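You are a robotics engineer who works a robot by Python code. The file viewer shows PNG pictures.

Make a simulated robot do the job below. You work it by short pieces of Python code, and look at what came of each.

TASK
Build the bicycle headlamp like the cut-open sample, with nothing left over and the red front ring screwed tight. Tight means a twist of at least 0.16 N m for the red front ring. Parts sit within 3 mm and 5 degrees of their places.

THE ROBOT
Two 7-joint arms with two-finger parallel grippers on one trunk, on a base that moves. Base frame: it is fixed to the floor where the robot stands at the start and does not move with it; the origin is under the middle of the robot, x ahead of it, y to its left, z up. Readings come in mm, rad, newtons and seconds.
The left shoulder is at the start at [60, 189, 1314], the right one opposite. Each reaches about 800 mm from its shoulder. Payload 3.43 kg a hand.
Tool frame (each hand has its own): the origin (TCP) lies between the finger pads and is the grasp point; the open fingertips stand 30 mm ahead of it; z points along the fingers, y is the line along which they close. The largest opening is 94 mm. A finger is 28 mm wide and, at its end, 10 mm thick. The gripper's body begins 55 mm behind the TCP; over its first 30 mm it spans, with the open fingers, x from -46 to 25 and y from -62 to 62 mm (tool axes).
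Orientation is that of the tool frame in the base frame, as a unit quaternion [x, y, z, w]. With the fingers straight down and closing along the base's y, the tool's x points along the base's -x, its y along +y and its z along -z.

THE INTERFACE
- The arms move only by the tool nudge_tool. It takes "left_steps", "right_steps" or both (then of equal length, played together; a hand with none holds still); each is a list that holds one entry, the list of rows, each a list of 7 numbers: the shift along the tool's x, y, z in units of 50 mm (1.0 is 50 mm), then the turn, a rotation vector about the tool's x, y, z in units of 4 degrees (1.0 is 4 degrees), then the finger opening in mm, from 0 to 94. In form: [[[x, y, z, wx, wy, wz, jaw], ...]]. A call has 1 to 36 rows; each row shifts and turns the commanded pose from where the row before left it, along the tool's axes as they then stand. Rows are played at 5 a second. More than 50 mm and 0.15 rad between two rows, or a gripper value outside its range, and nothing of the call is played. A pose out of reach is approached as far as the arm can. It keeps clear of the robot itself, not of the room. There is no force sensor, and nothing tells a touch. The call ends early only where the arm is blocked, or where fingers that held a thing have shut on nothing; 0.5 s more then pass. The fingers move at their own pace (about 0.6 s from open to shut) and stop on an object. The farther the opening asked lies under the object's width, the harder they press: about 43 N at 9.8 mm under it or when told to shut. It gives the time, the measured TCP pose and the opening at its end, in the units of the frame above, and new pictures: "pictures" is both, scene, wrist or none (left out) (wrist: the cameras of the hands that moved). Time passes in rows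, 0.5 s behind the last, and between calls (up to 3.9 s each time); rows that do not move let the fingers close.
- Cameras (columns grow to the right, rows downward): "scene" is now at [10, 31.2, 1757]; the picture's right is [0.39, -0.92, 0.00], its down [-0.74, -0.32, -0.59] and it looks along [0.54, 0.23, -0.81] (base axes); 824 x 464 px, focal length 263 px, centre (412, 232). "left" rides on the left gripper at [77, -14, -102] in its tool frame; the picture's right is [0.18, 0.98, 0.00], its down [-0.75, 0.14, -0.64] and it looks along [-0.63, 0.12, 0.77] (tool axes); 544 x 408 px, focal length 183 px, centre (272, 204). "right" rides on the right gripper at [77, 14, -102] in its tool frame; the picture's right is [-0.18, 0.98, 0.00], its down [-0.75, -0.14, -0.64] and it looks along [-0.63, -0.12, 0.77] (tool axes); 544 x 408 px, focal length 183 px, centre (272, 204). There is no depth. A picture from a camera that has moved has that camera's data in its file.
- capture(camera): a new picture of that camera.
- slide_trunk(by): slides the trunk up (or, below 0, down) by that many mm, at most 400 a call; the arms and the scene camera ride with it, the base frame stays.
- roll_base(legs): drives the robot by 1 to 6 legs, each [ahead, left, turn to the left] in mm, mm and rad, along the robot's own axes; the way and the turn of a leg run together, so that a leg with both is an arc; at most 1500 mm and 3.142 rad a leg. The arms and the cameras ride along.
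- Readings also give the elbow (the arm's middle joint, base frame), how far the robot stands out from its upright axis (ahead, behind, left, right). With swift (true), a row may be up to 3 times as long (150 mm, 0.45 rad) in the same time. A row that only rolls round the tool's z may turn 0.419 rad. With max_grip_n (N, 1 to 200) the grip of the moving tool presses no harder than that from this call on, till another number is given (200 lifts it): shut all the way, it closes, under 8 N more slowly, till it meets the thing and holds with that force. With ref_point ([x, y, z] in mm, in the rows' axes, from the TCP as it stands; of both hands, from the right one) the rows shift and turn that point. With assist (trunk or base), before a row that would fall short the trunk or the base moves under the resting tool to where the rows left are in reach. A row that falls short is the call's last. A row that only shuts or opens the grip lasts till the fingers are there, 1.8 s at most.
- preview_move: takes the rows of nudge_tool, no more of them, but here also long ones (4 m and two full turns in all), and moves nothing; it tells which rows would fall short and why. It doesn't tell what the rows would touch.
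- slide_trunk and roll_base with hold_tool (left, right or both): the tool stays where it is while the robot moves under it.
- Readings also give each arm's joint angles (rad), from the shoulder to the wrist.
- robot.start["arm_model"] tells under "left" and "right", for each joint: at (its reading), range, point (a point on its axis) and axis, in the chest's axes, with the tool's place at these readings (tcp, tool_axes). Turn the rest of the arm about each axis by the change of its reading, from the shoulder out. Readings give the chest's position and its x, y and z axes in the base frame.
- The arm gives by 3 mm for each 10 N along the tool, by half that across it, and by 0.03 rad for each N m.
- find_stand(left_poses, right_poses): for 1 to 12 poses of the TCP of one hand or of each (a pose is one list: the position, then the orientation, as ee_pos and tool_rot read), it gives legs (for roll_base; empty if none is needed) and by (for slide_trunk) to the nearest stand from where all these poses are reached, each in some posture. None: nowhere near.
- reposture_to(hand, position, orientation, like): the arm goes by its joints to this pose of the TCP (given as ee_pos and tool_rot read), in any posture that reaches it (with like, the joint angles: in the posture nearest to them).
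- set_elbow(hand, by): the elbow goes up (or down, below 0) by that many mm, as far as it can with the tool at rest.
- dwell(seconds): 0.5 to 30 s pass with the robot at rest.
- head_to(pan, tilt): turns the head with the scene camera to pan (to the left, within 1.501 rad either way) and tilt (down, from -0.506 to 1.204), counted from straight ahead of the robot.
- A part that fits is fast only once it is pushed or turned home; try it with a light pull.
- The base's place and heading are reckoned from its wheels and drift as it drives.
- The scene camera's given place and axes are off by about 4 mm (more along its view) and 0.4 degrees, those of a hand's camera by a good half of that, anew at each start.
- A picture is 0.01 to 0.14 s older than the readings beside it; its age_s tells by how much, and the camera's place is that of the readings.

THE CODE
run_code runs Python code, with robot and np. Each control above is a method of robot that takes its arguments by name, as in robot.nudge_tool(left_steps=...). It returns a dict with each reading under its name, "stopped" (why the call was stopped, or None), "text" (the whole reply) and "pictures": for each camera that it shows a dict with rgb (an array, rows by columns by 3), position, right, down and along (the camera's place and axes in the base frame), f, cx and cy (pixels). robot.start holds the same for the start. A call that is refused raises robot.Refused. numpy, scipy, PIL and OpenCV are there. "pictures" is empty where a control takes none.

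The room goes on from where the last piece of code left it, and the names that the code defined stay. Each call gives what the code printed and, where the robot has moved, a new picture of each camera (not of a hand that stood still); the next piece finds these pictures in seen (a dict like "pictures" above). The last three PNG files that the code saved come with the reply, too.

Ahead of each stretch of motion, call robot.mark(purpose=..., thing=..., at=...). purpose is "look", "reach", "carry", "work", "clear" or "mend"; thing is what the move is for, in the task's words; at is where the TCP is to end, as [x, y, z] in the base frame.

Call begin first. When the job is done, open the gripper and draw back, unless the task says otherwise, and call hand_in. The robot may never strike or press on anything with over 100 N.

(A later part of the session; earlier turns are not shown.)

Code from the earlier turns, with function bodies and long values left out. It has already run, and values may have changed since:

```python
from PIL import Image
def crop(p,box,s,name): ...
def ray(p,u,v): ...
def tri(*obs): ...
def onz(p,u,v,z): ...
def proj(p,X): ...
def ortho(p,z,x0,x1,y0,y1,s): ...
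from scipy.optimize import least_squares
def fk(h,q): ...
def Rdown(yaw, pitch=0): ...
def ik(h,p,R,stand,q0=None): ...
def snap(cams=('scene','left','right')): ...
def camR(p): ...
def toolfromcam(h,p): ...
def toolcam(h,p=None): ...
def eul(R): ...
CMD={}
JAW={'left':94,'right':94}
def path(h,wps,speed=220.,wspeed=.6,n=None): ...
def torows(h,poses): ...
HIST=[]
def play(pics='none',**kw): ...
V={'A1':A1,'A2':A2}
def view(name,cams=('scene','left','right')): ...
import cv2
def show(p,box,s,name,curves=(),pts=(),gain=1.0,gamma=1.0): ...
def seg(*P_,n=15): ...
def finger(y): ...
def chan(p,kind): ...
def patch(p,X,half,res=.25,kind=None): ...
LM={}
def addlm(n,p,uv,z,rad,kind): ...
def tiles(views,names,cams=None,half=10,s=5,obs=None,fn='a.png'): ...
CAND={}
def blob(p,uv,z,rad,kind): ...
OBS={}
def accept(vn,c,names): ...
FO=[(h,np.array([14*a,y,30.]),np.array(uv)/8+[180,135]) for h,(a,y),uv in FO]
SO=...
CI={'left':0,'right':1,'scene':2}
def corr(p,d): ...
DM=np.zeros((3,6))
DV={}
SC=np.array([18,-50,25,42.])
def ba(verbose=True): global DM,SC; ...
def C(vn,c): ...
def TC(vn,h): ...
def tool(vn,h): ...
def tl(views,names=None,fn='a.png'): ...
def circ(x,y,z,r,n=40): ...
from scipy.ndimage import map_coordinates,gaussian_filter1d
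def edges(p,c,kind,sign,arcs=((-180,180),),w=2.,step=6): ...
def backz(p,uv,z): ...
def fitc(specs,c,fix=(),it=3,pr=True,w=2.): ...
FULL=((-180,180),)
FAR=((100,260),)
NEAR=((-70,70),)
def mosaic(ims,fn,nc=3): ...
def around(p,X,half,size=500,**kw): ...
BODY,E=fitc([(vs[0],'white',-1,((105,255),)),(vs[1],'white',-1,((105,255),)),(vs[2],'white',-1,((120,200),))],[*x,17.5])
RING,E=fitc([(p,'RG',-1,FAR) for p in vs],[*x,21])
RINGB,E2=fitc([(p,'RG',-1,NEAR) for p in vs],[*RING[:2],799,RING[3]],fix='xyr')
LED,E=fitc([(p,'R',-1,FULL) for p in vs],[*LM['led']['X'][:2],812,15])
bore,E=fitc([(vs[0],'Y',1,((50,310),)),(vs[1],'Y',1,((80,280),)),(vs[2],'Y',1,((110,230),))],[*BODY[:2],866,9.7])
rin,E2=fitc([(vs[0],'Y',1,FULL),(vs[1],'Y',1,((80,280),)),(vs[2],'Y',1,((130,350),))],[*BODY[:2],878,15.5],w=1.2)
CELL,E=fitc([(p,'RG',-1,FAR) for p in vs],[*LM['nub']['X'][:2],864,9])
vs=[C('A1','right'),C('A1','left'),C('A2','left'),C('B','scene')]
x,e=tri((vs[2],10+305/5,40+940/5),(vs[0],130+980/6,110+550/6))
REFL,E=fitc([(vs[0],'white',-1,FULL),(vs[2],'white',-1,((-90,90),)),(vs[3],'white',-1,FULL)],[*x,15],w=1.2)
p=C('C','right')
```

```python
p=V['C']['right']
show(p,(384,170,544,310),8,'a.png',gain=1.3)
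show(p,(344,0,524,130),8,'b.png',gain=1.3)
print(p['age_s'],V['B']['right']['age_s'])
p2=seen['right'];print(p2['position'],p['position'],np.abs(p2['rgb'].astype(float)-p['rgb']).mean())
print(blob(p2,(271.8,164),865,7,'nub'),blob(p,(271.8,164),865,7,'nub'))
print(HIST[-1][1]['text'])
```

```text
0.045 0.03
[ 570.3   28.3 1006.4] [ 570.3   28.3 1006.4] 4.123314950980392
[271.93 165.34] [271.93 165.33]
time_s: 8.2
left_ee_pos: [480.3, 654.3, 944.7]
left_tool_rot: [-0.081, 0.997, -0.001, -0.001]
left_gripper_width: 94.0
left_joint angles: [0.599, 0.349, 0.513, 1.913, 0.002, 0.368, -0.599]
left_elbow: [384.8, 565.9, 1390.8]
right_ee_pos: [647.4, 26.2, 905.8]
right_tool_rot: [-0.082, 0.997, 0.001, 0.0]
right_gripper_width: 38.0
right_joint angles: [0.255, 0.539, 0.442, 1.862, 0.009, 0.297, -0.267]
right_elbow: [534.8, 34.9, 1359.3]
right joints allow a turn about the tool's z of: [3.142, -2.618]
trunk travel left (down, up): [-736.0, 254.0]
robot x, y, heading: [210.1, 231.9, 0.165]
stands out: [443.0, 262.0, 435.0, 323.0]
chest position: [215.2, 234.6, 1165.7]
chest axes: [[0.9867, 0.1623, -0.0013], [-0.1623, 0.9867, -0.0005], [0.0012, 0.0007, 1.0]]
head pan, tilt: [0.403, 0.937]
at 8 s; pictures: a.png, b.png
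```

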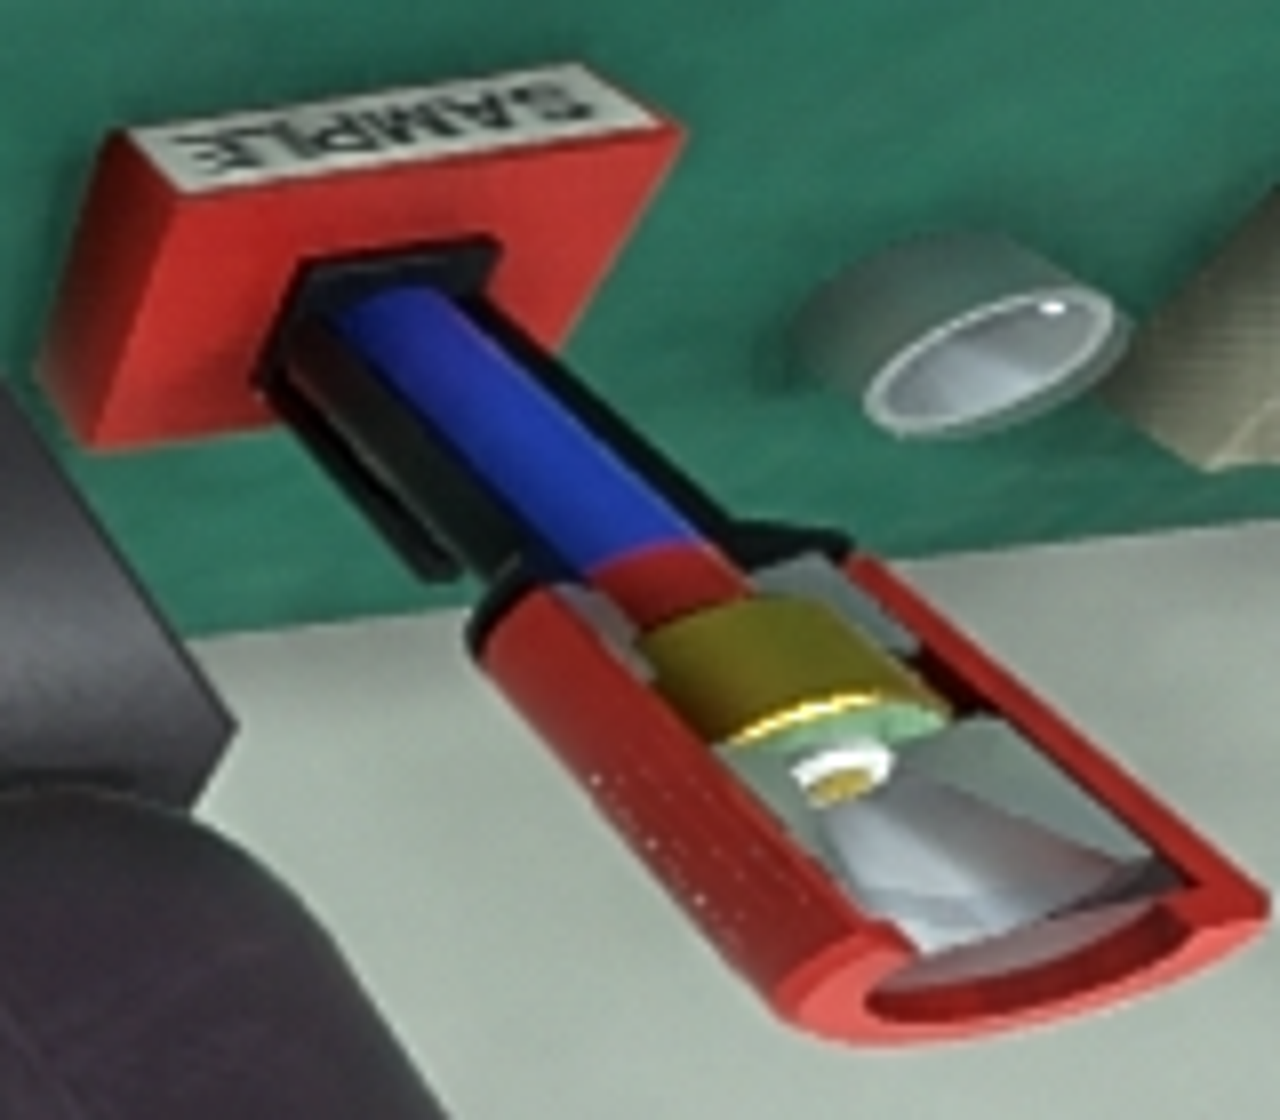

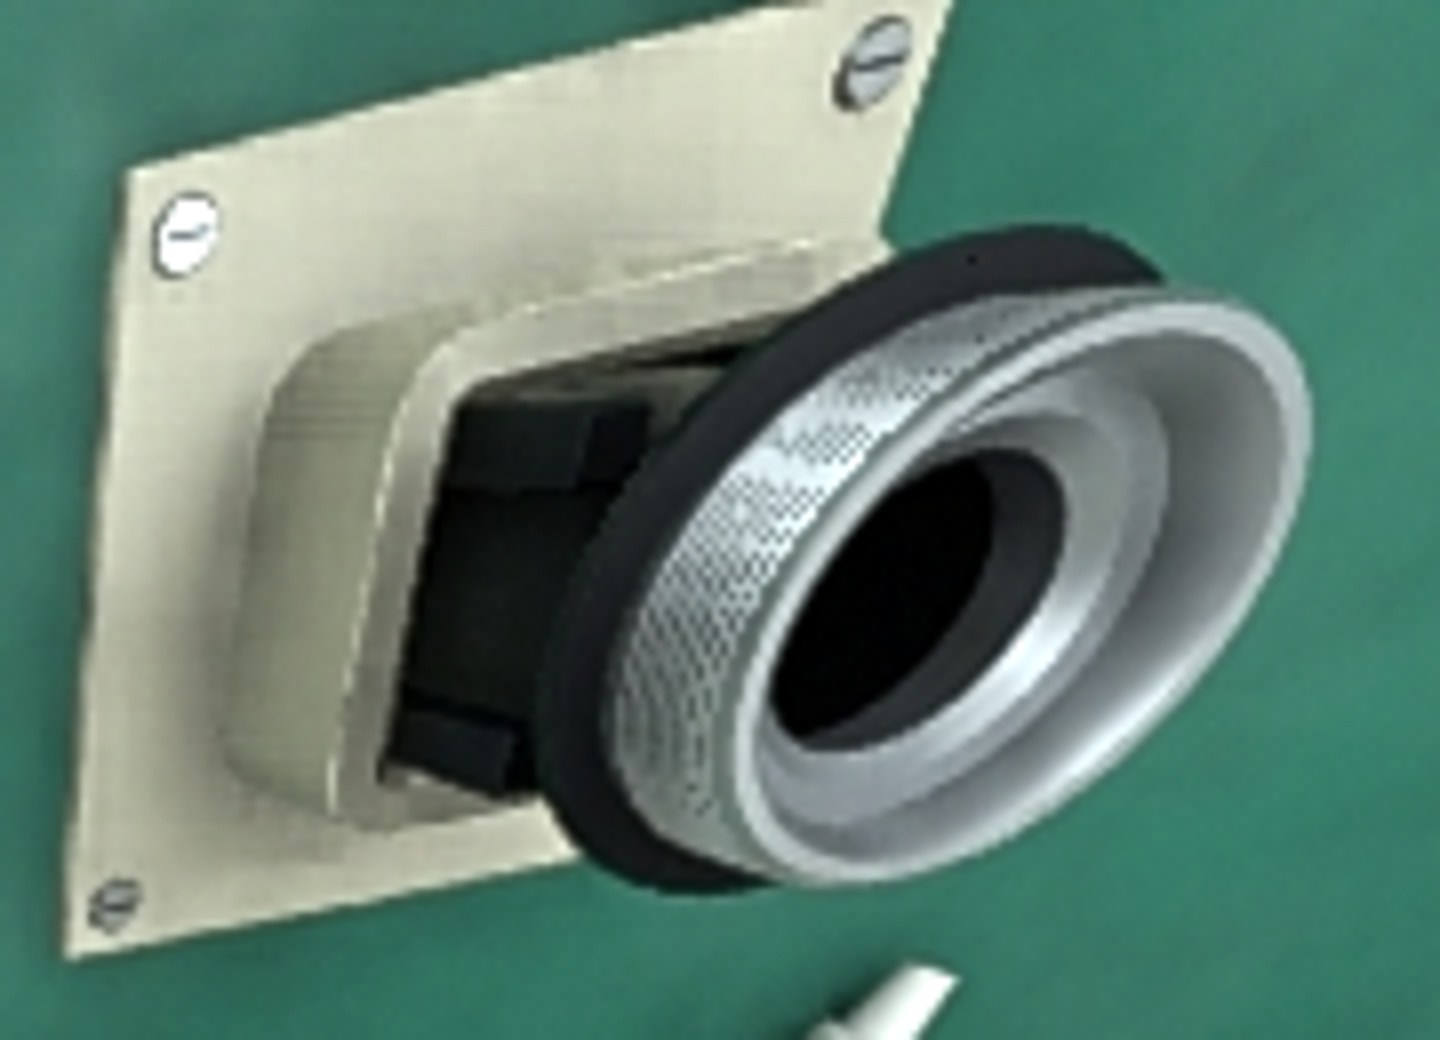

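```python
import inspect
p=C('C','right');u0,v0=proj(p,CELL[:3]).astype(int)-50
accept('C','right','t1 t2 nub p2')
OBS['C','right','t3']=np.array([u0+72.5,v0+33.2]);OBS['C','right','t4']=np.array([u0+40.9,v0+39.0])
OBS['C','right','s1']=np.array([344+187/8,235/8]);OBS['C','right','s2']=np.array([344+874/8,64/8]);OBS['C','right','s4']=np.array([344+114/8,904/8])
addlm('t4',p,OBS['C','right','t4'],801,5,'screw');addlm('s4',p,OBS['C','right','s4'],801,5,'screw')
FO+=[('right',np.array([14,-19,30.]),np.array([u0+23.0,v0+44.2])),('right',np.array([14,19,30.]),np.array([u0+73.0,v0+35.8]))]
PS=[1.2,1.2,1.2,3,3,3]
def ba(verbose=True,only=None):
    global DM,SC
    views=sorted({k[:2] for k in OBS});names=sorted({k[2] for k in OBS})
    x0=np.r_[DM.ravel(),SC,np.concatenate([DV.get(v,np.zeros(6)) for v in views]),np.concatenate([LM[n]['X'] for n in names])]
    idx={v:[names.index(k[2]) for k in OBS if k[:2]==v] for v in views};ob={v:np.array([OBS[k] for k in OBS if k[:2]==v]) for v in views}
    X0=np.array([LM[n]['X'] for n in names]);sg=np.array([.7 if LM[n]['kind']=='white' else .2 for n in names])
    sq=[[names.index(a+str(i)) for i in (1,2,3,4)] for a in 'st']
    def un(x): return x[:18].reshape(3,6),x[18:22],x[22:22+6*len(views)].reshape(-1,6),x[22+6*len(views):].reshape(-1,3)
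    def f(x,rep=False):
        dm,sc,dv,X=un(x);o=[(dm/np.array([[2.3]*3+[4]*3]*2+[[4,4,8,7,7,7]])).ravel(),(X-X0).ravel()/300]
        for q in sq:
            Y=X[q]-X[q].mean(0);o.append((np.roll(Y,-1,0)[:,:2]-np.c_[Y[:,1],-Y[:,0]]).ravel()/.1)
        z=X[sq[0]+sq[1],2];o.append((z-z.mean())/.15)
        for v,d in zip(views,dv):
            o.append(d/(PS if v[1]!='scene' else [.6,.6,.6,1,1,1]))
            e=proj(corr(V[v[0]][v[1]],d+dm[CI[v[1]]]),X[idx[v]])-ob[v];o.append((e/sg[idx[v],None]).ravel())
            if rep and (only is None or v[0] in only): print(v,d,{names[i]:round(float(np.linalg.norm(a)),1) for i,a in zip(idx[v],e)})
        for h in SO: o.append((dv[views.index(('A1',h))]-dv[views.index(('A2',h))])/[.8,.8,.8,1.1,1.1,1.1])
        tc={h:corr(toolcam(h),dm[CI[h]]) for h in SO}
        e=np.array([proj(tc[h],Xf)-uv for h,Xf,uv in FO]);o.append(e.ravel()/.6)
        for h in SO:
            e=proj(tc[h],[[sc[0],y,sc[1]] for y in (-sc[3],-sc[2],sc[2],sc[3])])-SO[h];o.append(e.ravel()/.3)
        return np.concatenate(o)
    s=least_squares(f,x0,loss='soft_l1',f_scale=2,max_nfev=25);f(s.x,verbose)
    DM,SC,dv,X=un(s.x);sd=un(np.sqrt(np.diag(np.linalg.inv(s.jac.T@s.jac))))
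    for v,d in zip(views,dv): DV[v]=d
    for n,a,b in zip(names,X,sd[3]):
        LM[n]['X']=a
        if verbose and only is None: print(n,a,b)
    print('mount',DM)
def ctr(a): return np.mean([LM[a+str(i)]['X'] for i in (1,2,3,4)],0)
ba();print(ctr('s'),ctr('t'))
for vn in ('A2','B','C'):
    p,R=tool(vn,'right');print(vn,p,eul(R))
vs=[C('B','right'),C('A1','right'),C('A2','right'),C('C','right')]
BODY,E=fitc([(vs[0],'white',-1,((105,255),)),(vs[1],'white',-1,((105,255),)),(vs[2],'white',-1,((120,200),)),(vs[3],'white',-1,((100,260),))],[*ctr('s')[:2],878,18],w=3)
bore,E2=fitc([(vs[0],'Y',1,((50,310),)),(vs[1],'Y',1,((80,280),)),(vs[2],'Y',1,((110,230),)),(vs[3],'Y',1,((90,270),))],[*BODY[:2],BODY[2]-8.5,9.6])
mosaic([around(p,BODY[:3],h,700,curves=[circ(*BODY),circ(*bore),circ(*BODY[:2],BODY[2]-6.5,14.3)],pts=[e,e2]) for p,e,e2,h in list(zip(vs,E,E2,(25,15,22,55)))[::3]],'a.png')
```

```text
('A1', 'left') [ 0.23 -0.78  0.04  1.93  0.79  0.72] {'p1': 0.2, 'p2': 0.1, 'p4': 0.3, 'led': 0.1, 'wl': 0.1}
('A1', 'right') [ 0.06  0.2  -0.07  0.28  0.28  0.89] {'s2': 0.2, 's3': 0.2, 't2': 0.0, 'nub': 0.0, 'p1': 0.0, 'p2': 0.2, 'p4': 0.2, 'led': 0.0, 'wl': 0.1, 's1': 0.0, 't1': 0.1, 't3': 0.3}
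('A1', 'scene') [-0.06 -0.04  0.06  0.12 -0.12 -0.06] {'nub': 0.1, 'p3': 0.2, 'led': 0.1, 's2': 0.2, 's3': 0.2, 'wl': 0.0, 'bl': 0.1, 's1': 0.2, 't1': 0.2, 't2': 0.8}
('A2', 'left') [ 0.33 -0.24  0.4   1.3   0.7   0.85] {'p1': 0.1, 'p4': 0.2, 'led': 0.1, 'wl': 0.0}
('A2', 'right') [ 0.23  0.79 -0.37 -0.22  0.15  0.8 ] {'s2': 0.0, 't2': 0.1, 't3': 0.4, 'nub': 0.1, 'p1': 0.2, 'p2': 0.2, 'p4': 0.2, 'led': 0.0, 's1': 0.0, 't1': 0.2}
('B', 'right') [ 0.32 -0.26  0.17  0.64  1.38  1.61] {'s1': 0.1, 's2': 0.0, 's3': 0.1, 't1': 0.0, 't2': 0.0, 'nub': 0.1, 'p1': 0.1, 'p3': 0.1, 'wl': 0.1, 'bl': 0.0}
('B', 'scene') [ 0.07  0.07 -0.02 -0.18  0.15 -0.03] {'nub': 0.1, 'p1': 0.2, 'p2': 0.1, 'led': 0.1, 's3': 0.1, 't2': 0.1, 's1': 0.1, 's2': 0.2, 't1': 0.1, 'wl': 0.1, 'bl': 0.0}
('C', 'right') [-1.    0.52 -0.23 -1.69  0.22 -0.09] {'t1': 0.1, 't2': 0.0, 'nub': 0.0, 'p2': 0.2, 't3': 0.1, 't4': 0.1, 's1': 0.2, 's2': 0.1, 's4': 0.2}
bl [718.34 538.5  877.51] [1.38 1.23 1.48]
led [482.01 488.   816.24] [0.78 0.76 1.18]
nub [647.41  28.6  865.44] [1.   0.99 1.09]
p1 [607.81 366.51 805.65] [1.07 0.87 1.4 ]
p2 [652.74 222.55 805.05] [1.11 0.97 1.43]
p3 [743.95 105.73 806.72] [7.74 2.33 9.1 ]
p4 [598.22 756.86 806.52] [1.63 2.03 2.25]
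s1 [560.39 108.05 800.45] [0.85 0.83 1.19]
s2 [549.37 171.08 800.4 ] [0.81 0.75 1.2 ]
s3 [612.44 182.07 800.44] [0.89 0.77 1.2 ]
s4 [623.43 119.01 800.4 ] [0.93 0.84 1.2 ]
t1 [631.88   6.81 800.46] [1.03 1.09 1.2 ]
t2 [625.45  44.14 800.42] [0.99 0.99 1.2 ]
t3 [662.76  50.55 800.42] [1.07 1.   1.2 ]
t4 [669.19  13.23 800.44] [1.11 1.09 1.2 ]
wl [734.13 449.95 877.32] [1.17 0.8  1.22]
mount [[-1.51 -4.    1.42  0.78  0.77  0.01]
 [ 1.72  1.11  2.43  0.88  4.8  -1.  ]
 [ 0.48  1.08  6.97 -3.11  1.29 -4.9 ]]
[586.41 145.05 800.42] [647.32  28.68 800.43]
A2 [490.44 308.14 986.01] [ 9.25  0.08 -0.07]
B [573.9  156.55 964.91] [9.32 0.22 0.41]
C [648.8   26.35 904.89] [ 9.55 -0.02  0.16]
[586.53 144.6  877.34  17.49] rms px 0.22 91
[586.49 145.08 868.67   9.54] rms px 0.18 128
at 8 s; pictures: a.png
```

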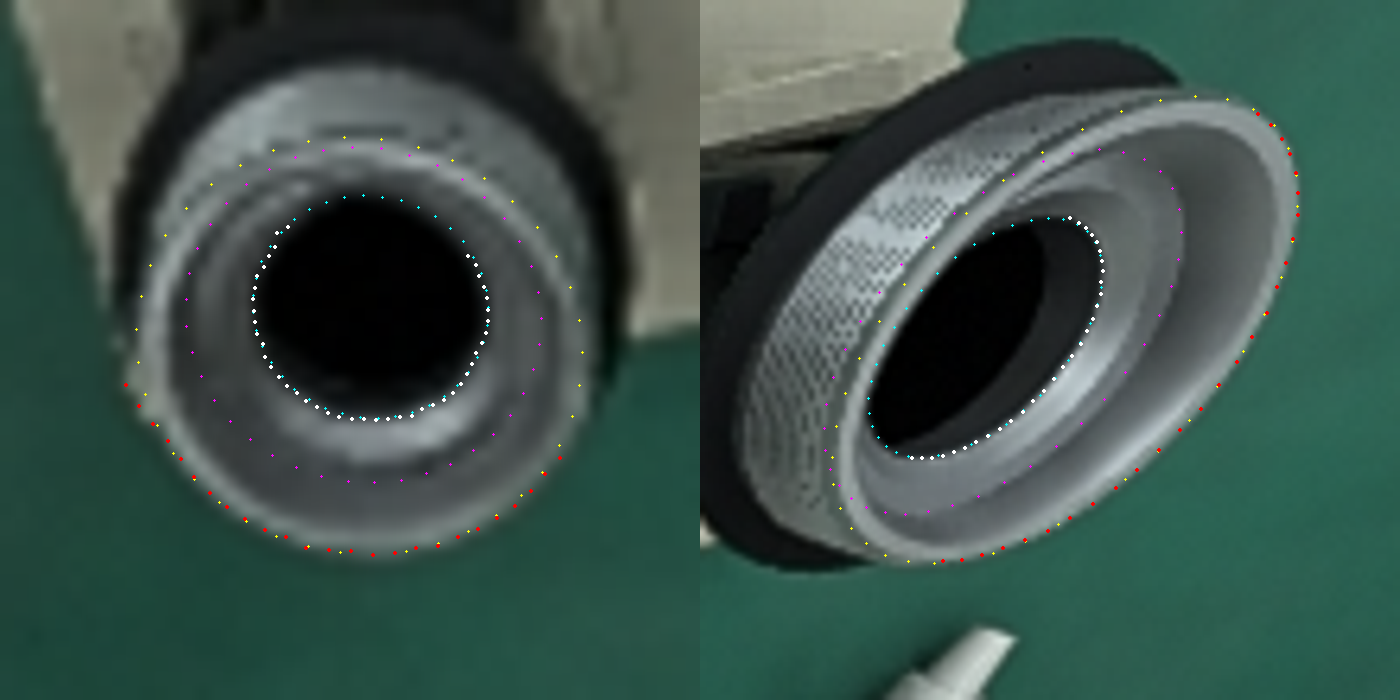

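```python
play(right=path('right',[([646.5,29.6,881],None,32)],speed=60))
v=view('D',('right',))
tl([('D','right')],'s1 s4 t1 t2 t3 t4 nub p2')
def pnp(vn,h,names,extra={}):
    ob={n:CAND[vn,h,n] for n in names.split()};ob.update(extra)
    X=np.array([LM[n]['X'] for n in ob]);U=np.array(list(ob.values()));sg=np.array([.7 if LM[n]['kind']=='white' else .2 for n in ob])
    f=lambda d:np.r_[((proj(corr(V[vn][h],DM[CI[h]]+d),X)-U)/sg[:,None]).ravel(),d/[.8,.8,.8,1.5,1.5,1.5]]
    s=least_squares(f,np.zeros(6),loss='soft_l1');DV[vn,h]=s.x
    e=np.linalg.norm(proj(C(vn,h),X)-U,axis=1)
    p,R=tool(vn,h);print(vn,h,'tool',p,eul(R),'minus cmd',p-V[vn]['cmd'][h][0],'d',s.x,dict(zip(ob,np.round(e,1).tolist())));return p,R
p,R=pnp('D','right','t1 t2 nub')
if np.linalg.norm(p[:2]-[647.35,28.65])<1.0:
    play(right=[(*CMD['right'],0)],max_grip_n=25)
    v=view('E',('right',));tl([('D','right'),('E','right')],'s1 s4 t1 t2 t3 t4 nub p2');pnp('E','right','t1 t2')
around(v['right'],CELL[:3],50,1000).save('b.png')
```

```text
right cmd [646.5  29.6 881. ] [9.4 0.  0. ] | read [645.6, 27.1, 881.1] [9.64 0.22 0.13] jaw 32.0 q [0.248, 0.6, 0.469, 1.831, 0.003, 0.244, -0.255]
time_s: 9.7 | head pan, tilt: [0.403, 0.937]
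  right cam-derived minus cmd [ 0.29  0.46 -0.21] [0.04 0.23 0.23]
D right tool [647.    28.72 880.48] [9.62 0.21 0.08] minus cmd [ 0.5  -0.88 -0.52] d [-1.32 -0.03  0.39 -0.09 -0.17  0.26] {'t1': 0.1, 't2': 0.1, 'nub': 0.1}
right cmd [646.5  29.6 881. ] [9.4 0.  0. ] | read [646.6, 27.3, 882.7] [9.52 0.1  0.24] jaw 17.1 q [0.251, 0.597, 0.469, 1.836, 0.016, 0.241, -0.269]
time_s: 10.7 | head pan, tilt: [0.403, 0.937]
  right cam-derived minus cmd [-0.85 -1.3  -0.38] [0.16 0.13 0.04]
E right tool [646.78  28.25 881.08] [9.44 0.07 0.17] minus cmd [ 0.28 -1.35  0.08] d [-0.02  1.09  0.36 -0.51 -0.02  0.  ] {'t1': 0.0, 't2': 0.0}
at 11 s; pictures: scene, right, a.png, b.png
```

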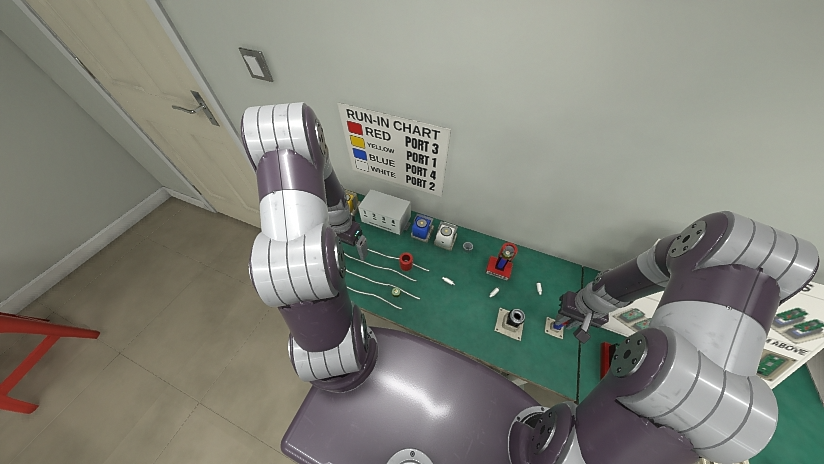

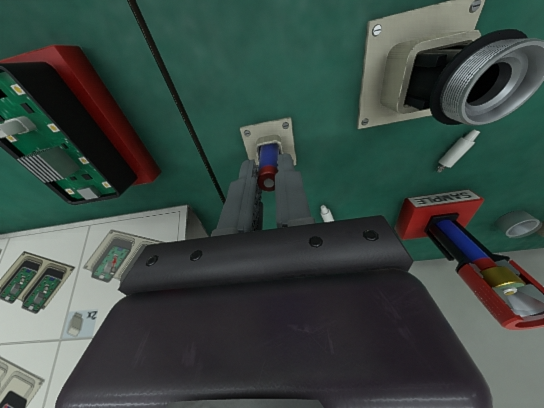

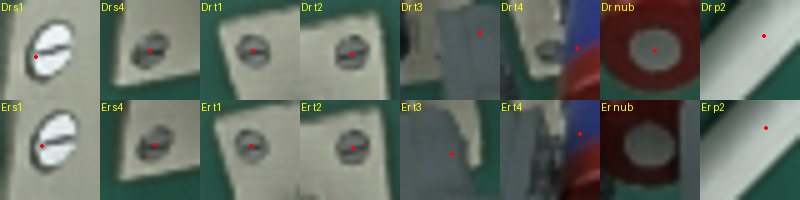

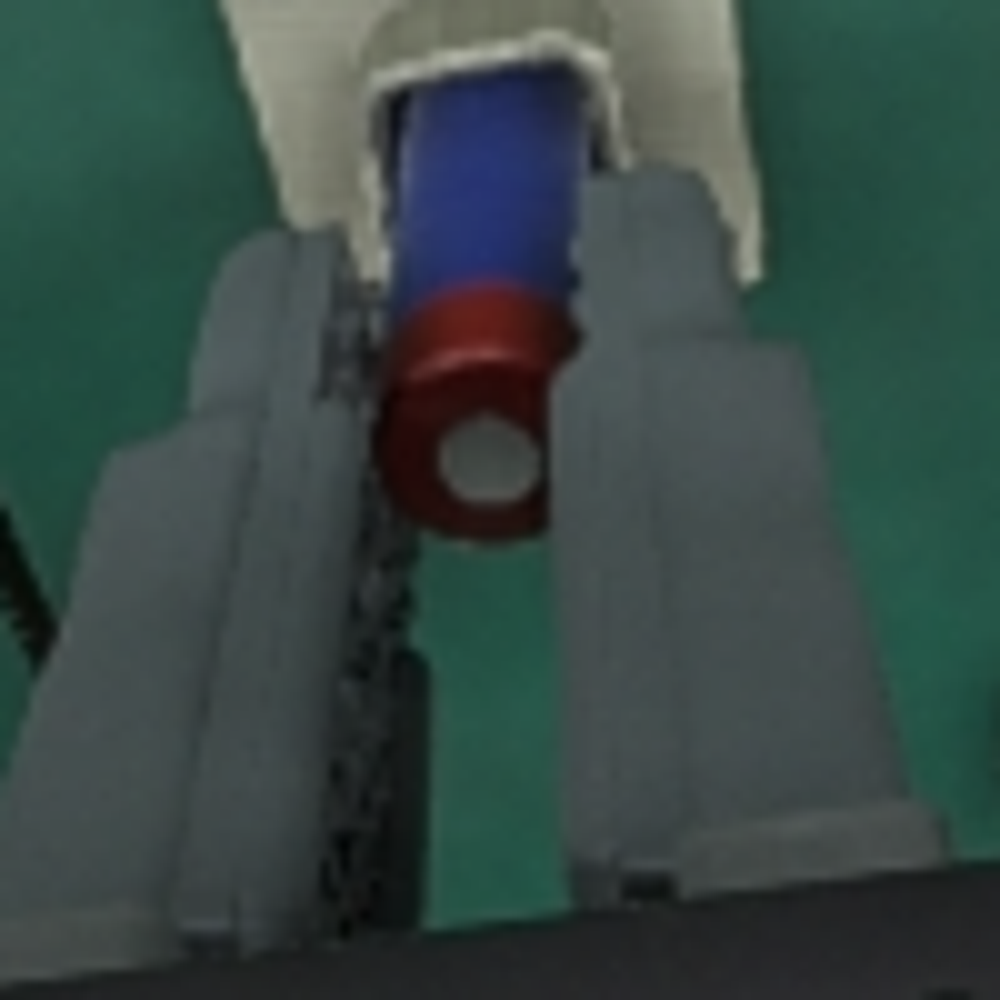

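```python
robot.mark(purpose="carry",thing="cell of the bicycle headlamp",at=[586,145,910])
play(right=path('right',[([646.5,29.6,915],None,None),([628,65,975],None,None),([592,133,981],None,None),([585.2,145.9,965],None,None)],speed=170))
v=view('F',('right','scene'))
tl([('F','right')],'s1 s2 s3 s4 t1 t2 t3 t4 p1 wl bl')
pnp('F','right','s1 s2 t1 t2 p1 wl bl')
p=C('F','right');around(p,BODY[:3],40,1000,curves=[circ(586.45,145.05,877.4,17.5),circ(*bore)]).save('b.png')
```

```text
right cmd [585.2 145.9 965. ] [9.4 0.  0. ] | read [583.3, 144.0, 966.3] [9.52 0.1  0.24] jaw 17.1 q [-0.134, 0.26, 0.447, 2.1, 0.012, 0.333, 0.12]
time_s: 12.8 | head pan, tilt: [0.403, 0.937]
  right cam-derived minus cmd [-1.1  -0.43  1.98] [0.22 0.16 0.01]
F right tool [584.33 144.62 966.2 ] [9.47 0.15 0.18] minus cmd [-0.87 -1.28  1.2 ] d [-0.8  -0.28  0.75  0.22 -0.27 -1.58] {'s1': 0.1, 's2': 0.3, 't1': 0.0, 't2': 0.1, 'p1': 0.3, 'wl': 0.1, 'bl': 0.1}
at 13 s; pictures: scene, right, a.png, b.png
```

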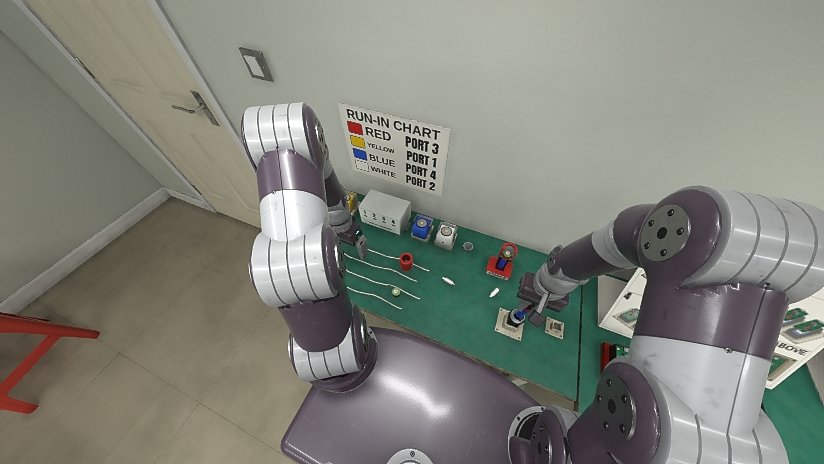

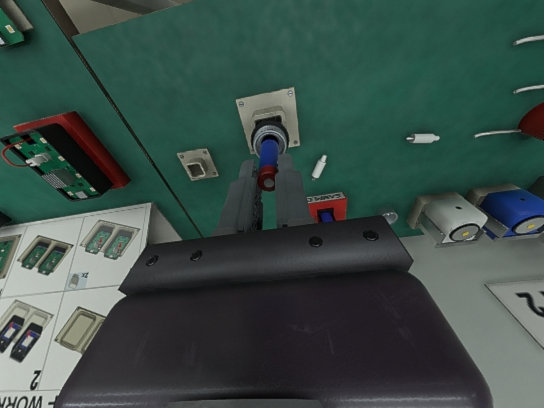

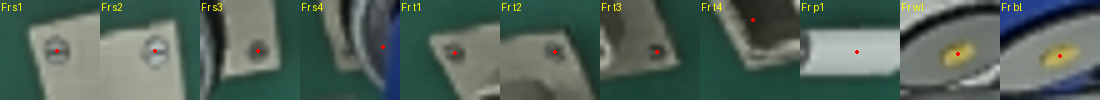

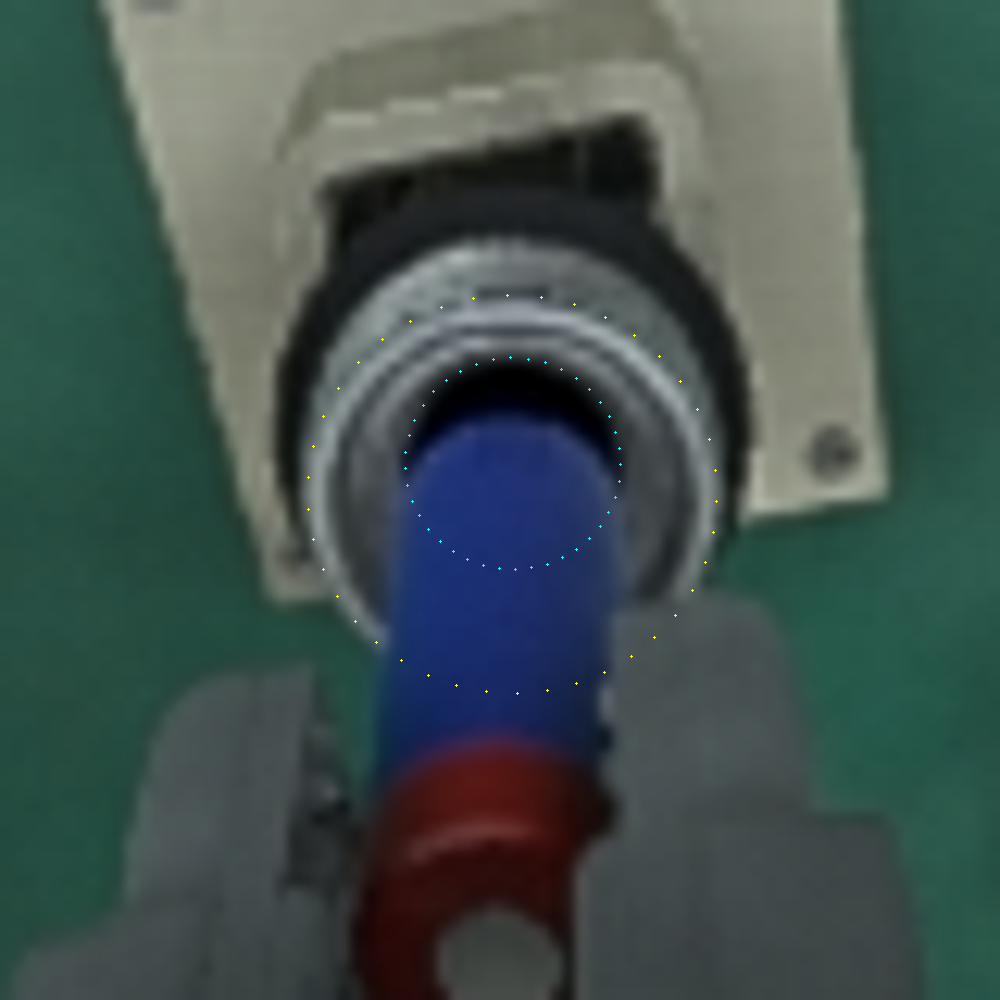

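```python
pnp('F','right','s1 s2 s3 t1 t2 t3 p1 wl bl');p=C('F','right')
for z in (884.5,886):
    fitc([(p,'Y',-1,((-55,55),))],[584.9,144.8,z,9.1],fix='zr')
fitc([(p,'Y',1,((-55,55),))],bore,fix='zr')
print(onz(p,*blob(p,(269,183.5),950.5,6,'nub'),950.5))
pE=C('E','right');print(onz(pE,*blob(pE,(269,183.5),865.4,6,'nub'),865.4))
```

```text
F right tool [584.38 144.62 966.2 ] [9.47 0.14 0.17] minus cmd [-0.82 -1.28  1.2 ] d [-0.8  -0.25  0.78  0.14 -0.24 -1.68] {'s1': 0.1, 's2': 0.2, 's3': 0.1, 't1': 0.0, 't2': 0.1, 't3': 0.1, 'p1': 0.3, 'wl': 0.1, 'bl': 0.1}
[585.24 144.94 884.5    9.1 ] rms px 0.12 19
[584.69 144.93 886.     9.1 ] rms px 0.11 19
[585.75 144.88 868.67   9.54] rms px 0.36 19
[586.58 146.43 950.5 ]
[642.71  34.71 865.4 ]
at 13 s; pictures: none, as the robot has not moved
```

```python
def track(vn,h,names):
    p=C(vn,h)
    for n in names.split(): CAND[vn,h,n]=blob(p,proj(p,LM[n]['X']),LM[n]['X'][2],LM[n]['rad'],LM[n]['kind'])
    return pnp(vn,h,' '.join(n for n in names.split() if np.isfinite(CAND[vn,h,n]).all()))
play(right=path('right',[([586.6,146.1,952.5],None,None)],speed=50))
view('G',('right',));p,R=track('G','right','s1 s2 s3 t1 t2 t3 p1 wl bl')
tip=p+R@[-0.3,0,81.5];print('tip',tip)
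c=C('G','right');fitc([(c,'blue',-1,((-55,55),))],[*tip,9.1],fix='zr')
around(c,BODY[:3],40,1000,curves=[circ(586.45,145.05,877.4,17.5),circ(*bore),circ(*tip,9.1)]).save('b.png')
```

```text
right cmd [586.6 146.1 952.5] [9.4 0.  0. ] | read [586.2, 144.2, 953.4] [9.52 0.1  0.24] jaw 17.1 q [-0.134, 0.298, 0.466, 2.077, 0.012, 0.3, 0.12]
time_s: 13.7 | head pan, tilt: [0.403, 0.937]
  right cam-derived minus cmd [-0.47  0.16  0.57] [0.24 0.09 0.12]
G right tool [586.24 144.86 952.9 ] [9.48 0.06 0.25] minus cmd [-0.36 -1.24  0.4 ] d [-1.35  0.02  0.22  0.15 -0.47  0.45] {'s1': 0.1, 's2': 0.4, 's3': 0.1, 't1': 0.3, 't2': 0.1, 't3': 0.3, 'p1': 0.2, 'wl': 0.2, 'bl': 0.2}
tip [586.4  145.25 871.4 ]
[585.49 145.1  871.4    9.1 ] rms px 0.11 19
at 14 s; pictures: scene, right, b.png
```

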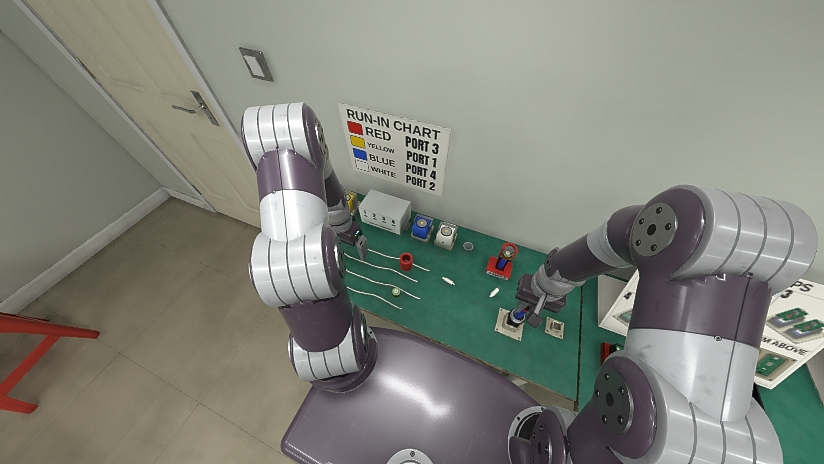

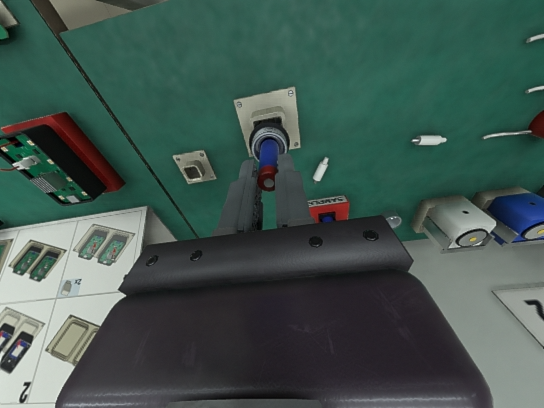

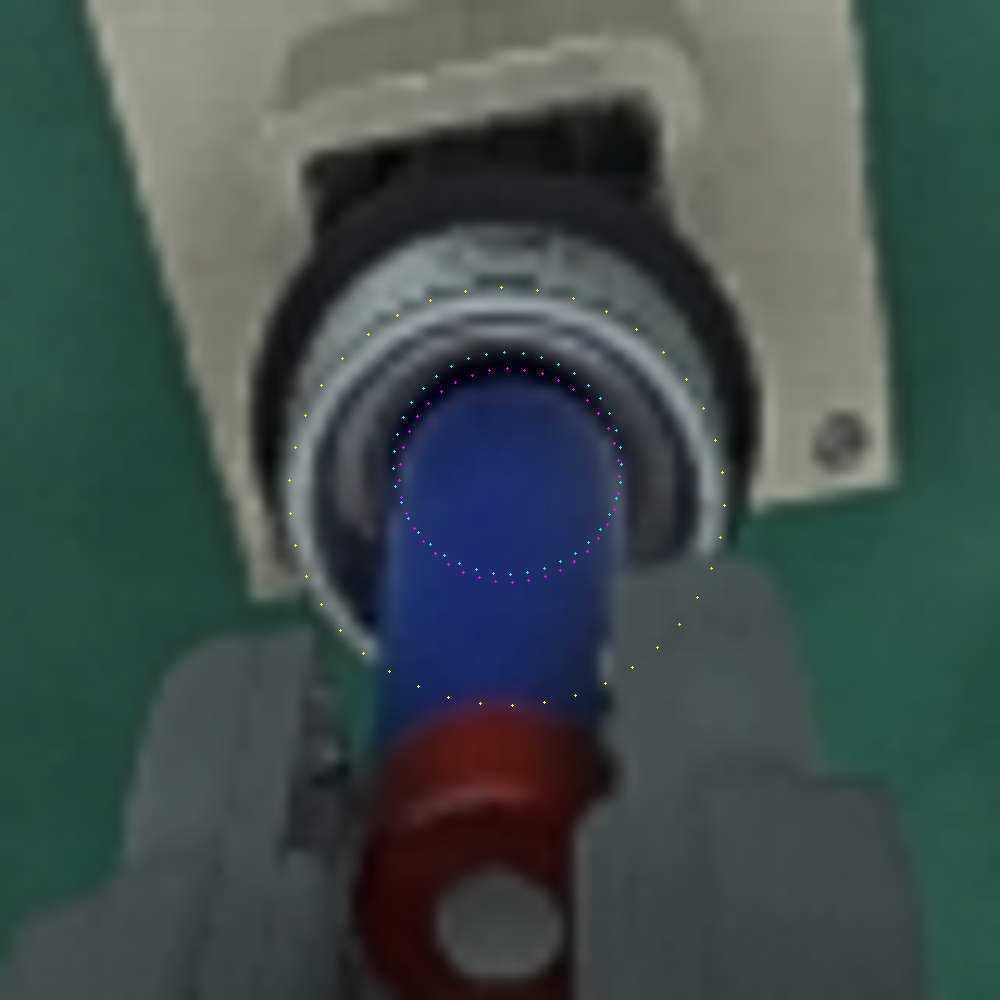

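```python
play(right=path('right',[([586.6,146.1,909.7],None,None)],speed=40))
view('H',('right',));p,R=track('H','right','s1 s2 t1 t2 t3 p1')
c=C('H','right')
around(c,BODY[:3],45,1000,curves=[circ(586.45,145.05,877.4,17.5)]).save('b.png')
```

```text
right cmd [586.6 146.1 909.7] [9.4 0.  0. ] | read [585.9, 145.5, 910.8] [9.52 0.1  0.12] jaw 17.1 q [-0.136, 0.408, 0.529, 2.023, 0.016, 0.182, 0.117]
time_s: 15.3 | head pan, tilt: [0.403, 0.937]
  right cam-derived minus cmd [-0.65 -0.26  0.41] [0.13 0.13 0.1 ]
H right tool [585.85 145.19 910.39] [9.43 0.12 0.15] minus cmd [-0.75 -0.91  0.69] d [-0.54  0.14 -0.27  0.21 -0.86  0.92] {'s1': 0.1, 's2': 0.1, 't1': 0.1, 't2': 0.2, 't3': 0.1, 'p1': 0.2}
at 15 s; pictures: scene, right, b.png
```

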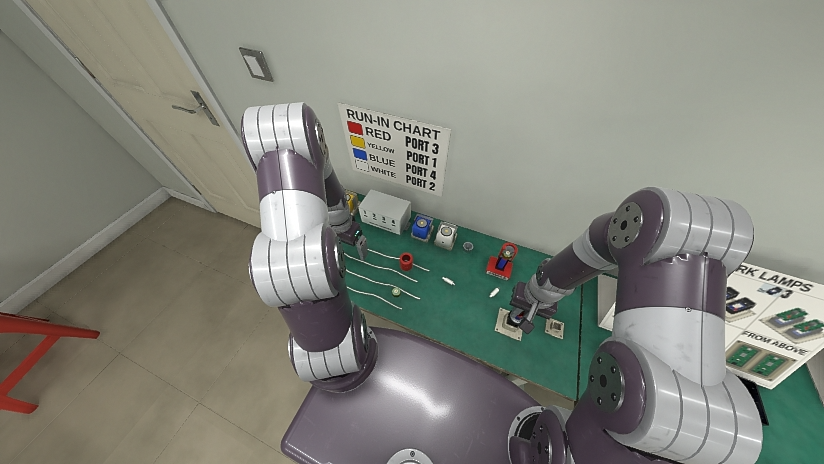

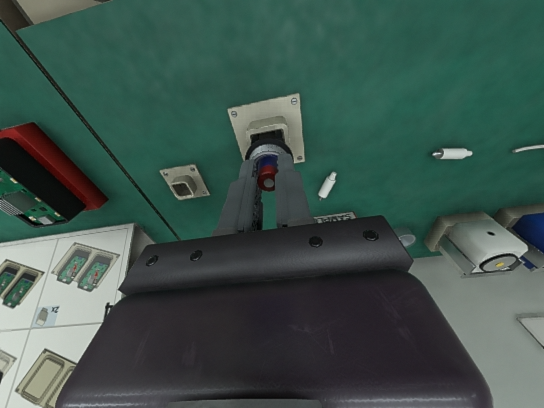

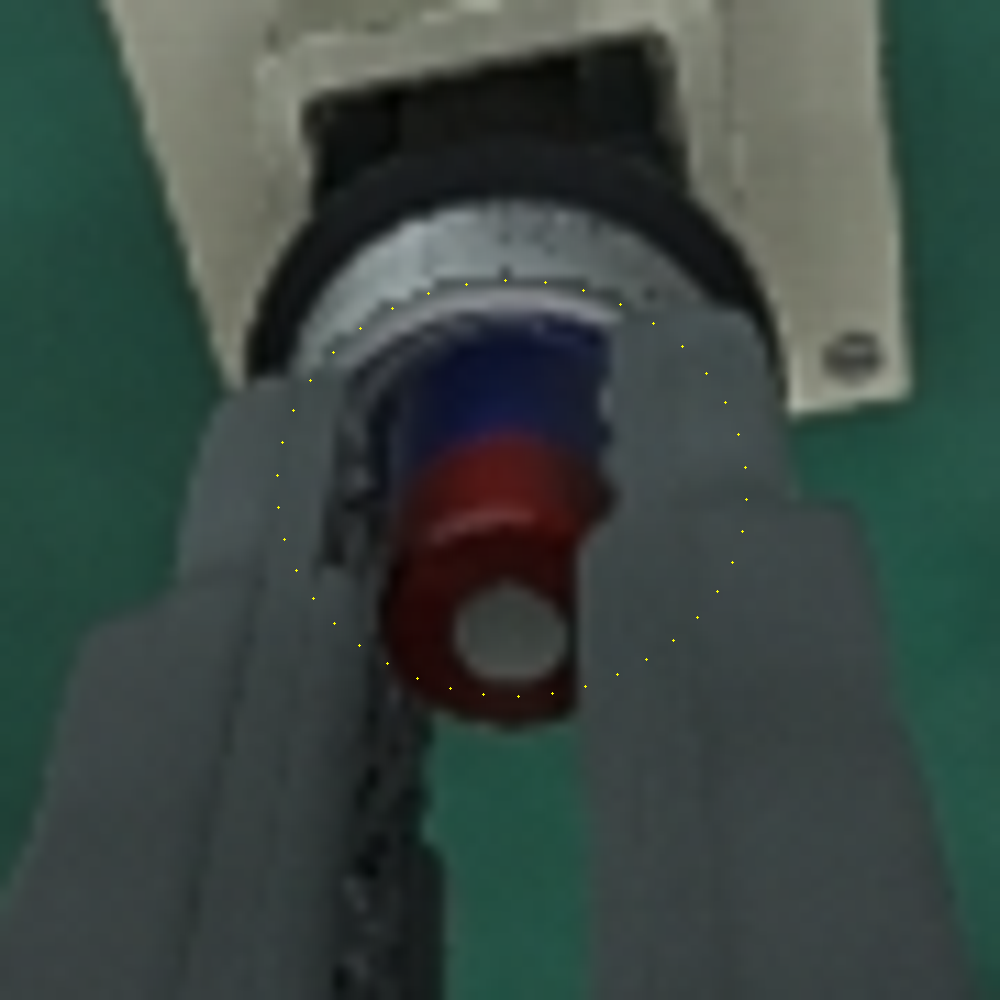

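```python
robot.mark(purpose="clear",thing="cell of the bicycle headlamp",at=[620,-55,915])
op=[(*CMD['right'],27)];JAW['right']=27
play(right=op+path('right',[([589,135,930],Rdown(12),None),([620,-55,915],Rdown(42),None)]))
robot.mark(purpose="reach",thing="LED module of the bicycle headlamp",at=[482,488,835])
play(left=path('left',[([482,505,885],Rdown(6),52),([482,488,858],Rdown(5),46)]))
v=view('I')
tl([('I','right'),('I','left')],'s1 s2 s3 s4 t1 t2 t3 t4 p1 p2 led wl bl')
c=C('I','right');around(c,BODY[:3],45,900,curves=[circ(586.45,145.05,877.4,17.5),circ(586.45,145.05,870,4,12)]).save('b.png')
c=C('I','left');around(c,LED[:3],45,900,curves=[circ(*LM['led']['X'][:2],811.5,13.7)]).save('c.png')
```

```text
Traceback (most recent call last):
  File "code24", line 4, in <module>
    play(right=op+path('right',[([589,135,930],Rdown(12),None),([620,-55,915],Rdown(42),None)]))
    ~~~~^^^^^^^^^^^^^^^^^^^^^^^^^^^^^^^^^^^^^^^^^^^^^^^^^^^^^^^^^^^^^^^^^^^^^^^^^^^^^^^^^^^^^^^^
  File "code10", line 42, in play
    r=robot.nudge_tool(pictures=pics,**{h+'_steps':[torows(h,v)] for h,v in plans.items()},**kw)
Refused: row 6 steps farther than a row can; nothing moved
at 15 s; pictures: scene
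```

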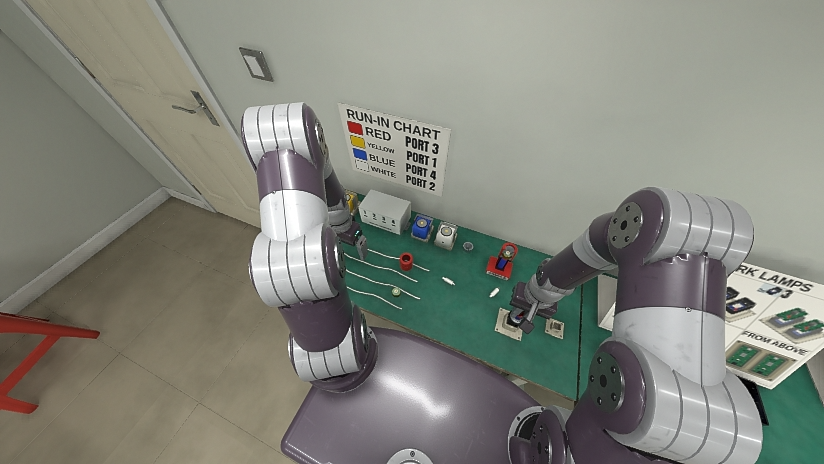

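```python
path0=path
def path(h,wps,speed=220.,wspeed=.6,n=None):
    ps=path0(h,wps,speed,wspeed,n)
    while True:
        r=np.array(torows(h,ps))
        if np.linalg.norm(r[:,:3],axis=1).max()<.99 and np.linalg.norm(r[:,3:6],axis=1).max()*4<8.5: return ps
        ps=path0(h,wps,speed,wspeed,len(ps)+1)
robot.mark(purpose="clear",thing="cell of the bicycle headlamp",at=[620,-55,915])
play(right=op+path('right',[([586.8,145,932],Rdown(10),None),([620,-55,915],Rdown(42),None)]))
robot.mark(purpose="reach",thing="LED module of the bicycle headlamp",at=[482,488,835])
play(left=path('left',[([482,505,885],Rdown(6),52),([482,488,858],Rdown(5),46)]))
v=view('I')
tl([('I','right'),('I','left')],'s1 s2 s3 s4 t1 t2 t3 t4 p1 p2 led wl bl')
c=C('I','right');around(c,BODY[:3],45,900,curves=[circ(586.45,145.05,877.4,17.5),circ(586.45,145.05,870,4,12)]).save('b.png')
c=C('I','left');around(c,LED[:3],45,900,curves=[circ(*LM['led']['X'][:2],811.5,13.7)]).save('c.png')
```

```text
right cmd [620. -55. 915.] [42.  0.  0.] | read [619.0, -56.7, 917.0] [42.09 -0.21 -0.08] jaw 27.2 q [0.511, 0.468, 0.482, 1.892, 0.012, 0.297, -1.094]
time_s: 18.1 | head pan, tilt: [0.403, 0.937]
left cmd [482. 488. 858.] [5. 0. 0.] | read [481.3, 486.7, 858.9] [ 5.04 -0.13  0.34] jaw 46.3 q [0.07, 0.447, 0.747, 2.019, 0.077, -0.075, -0.223]
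time_s: 19.8 | head pan, tilt: [0.401, 0.937]
  left cam-derived minus cmd [ 0.14 -2.13 -0.02] [ 0.4  -0.02 -0.07]
  right cam-derived minus cmd [-0.29 -0.88 -0.46] [-0.03 -0.14  0.08]
at 20 s; pictures: scene, right, left, a.png, b.png, c.png
```

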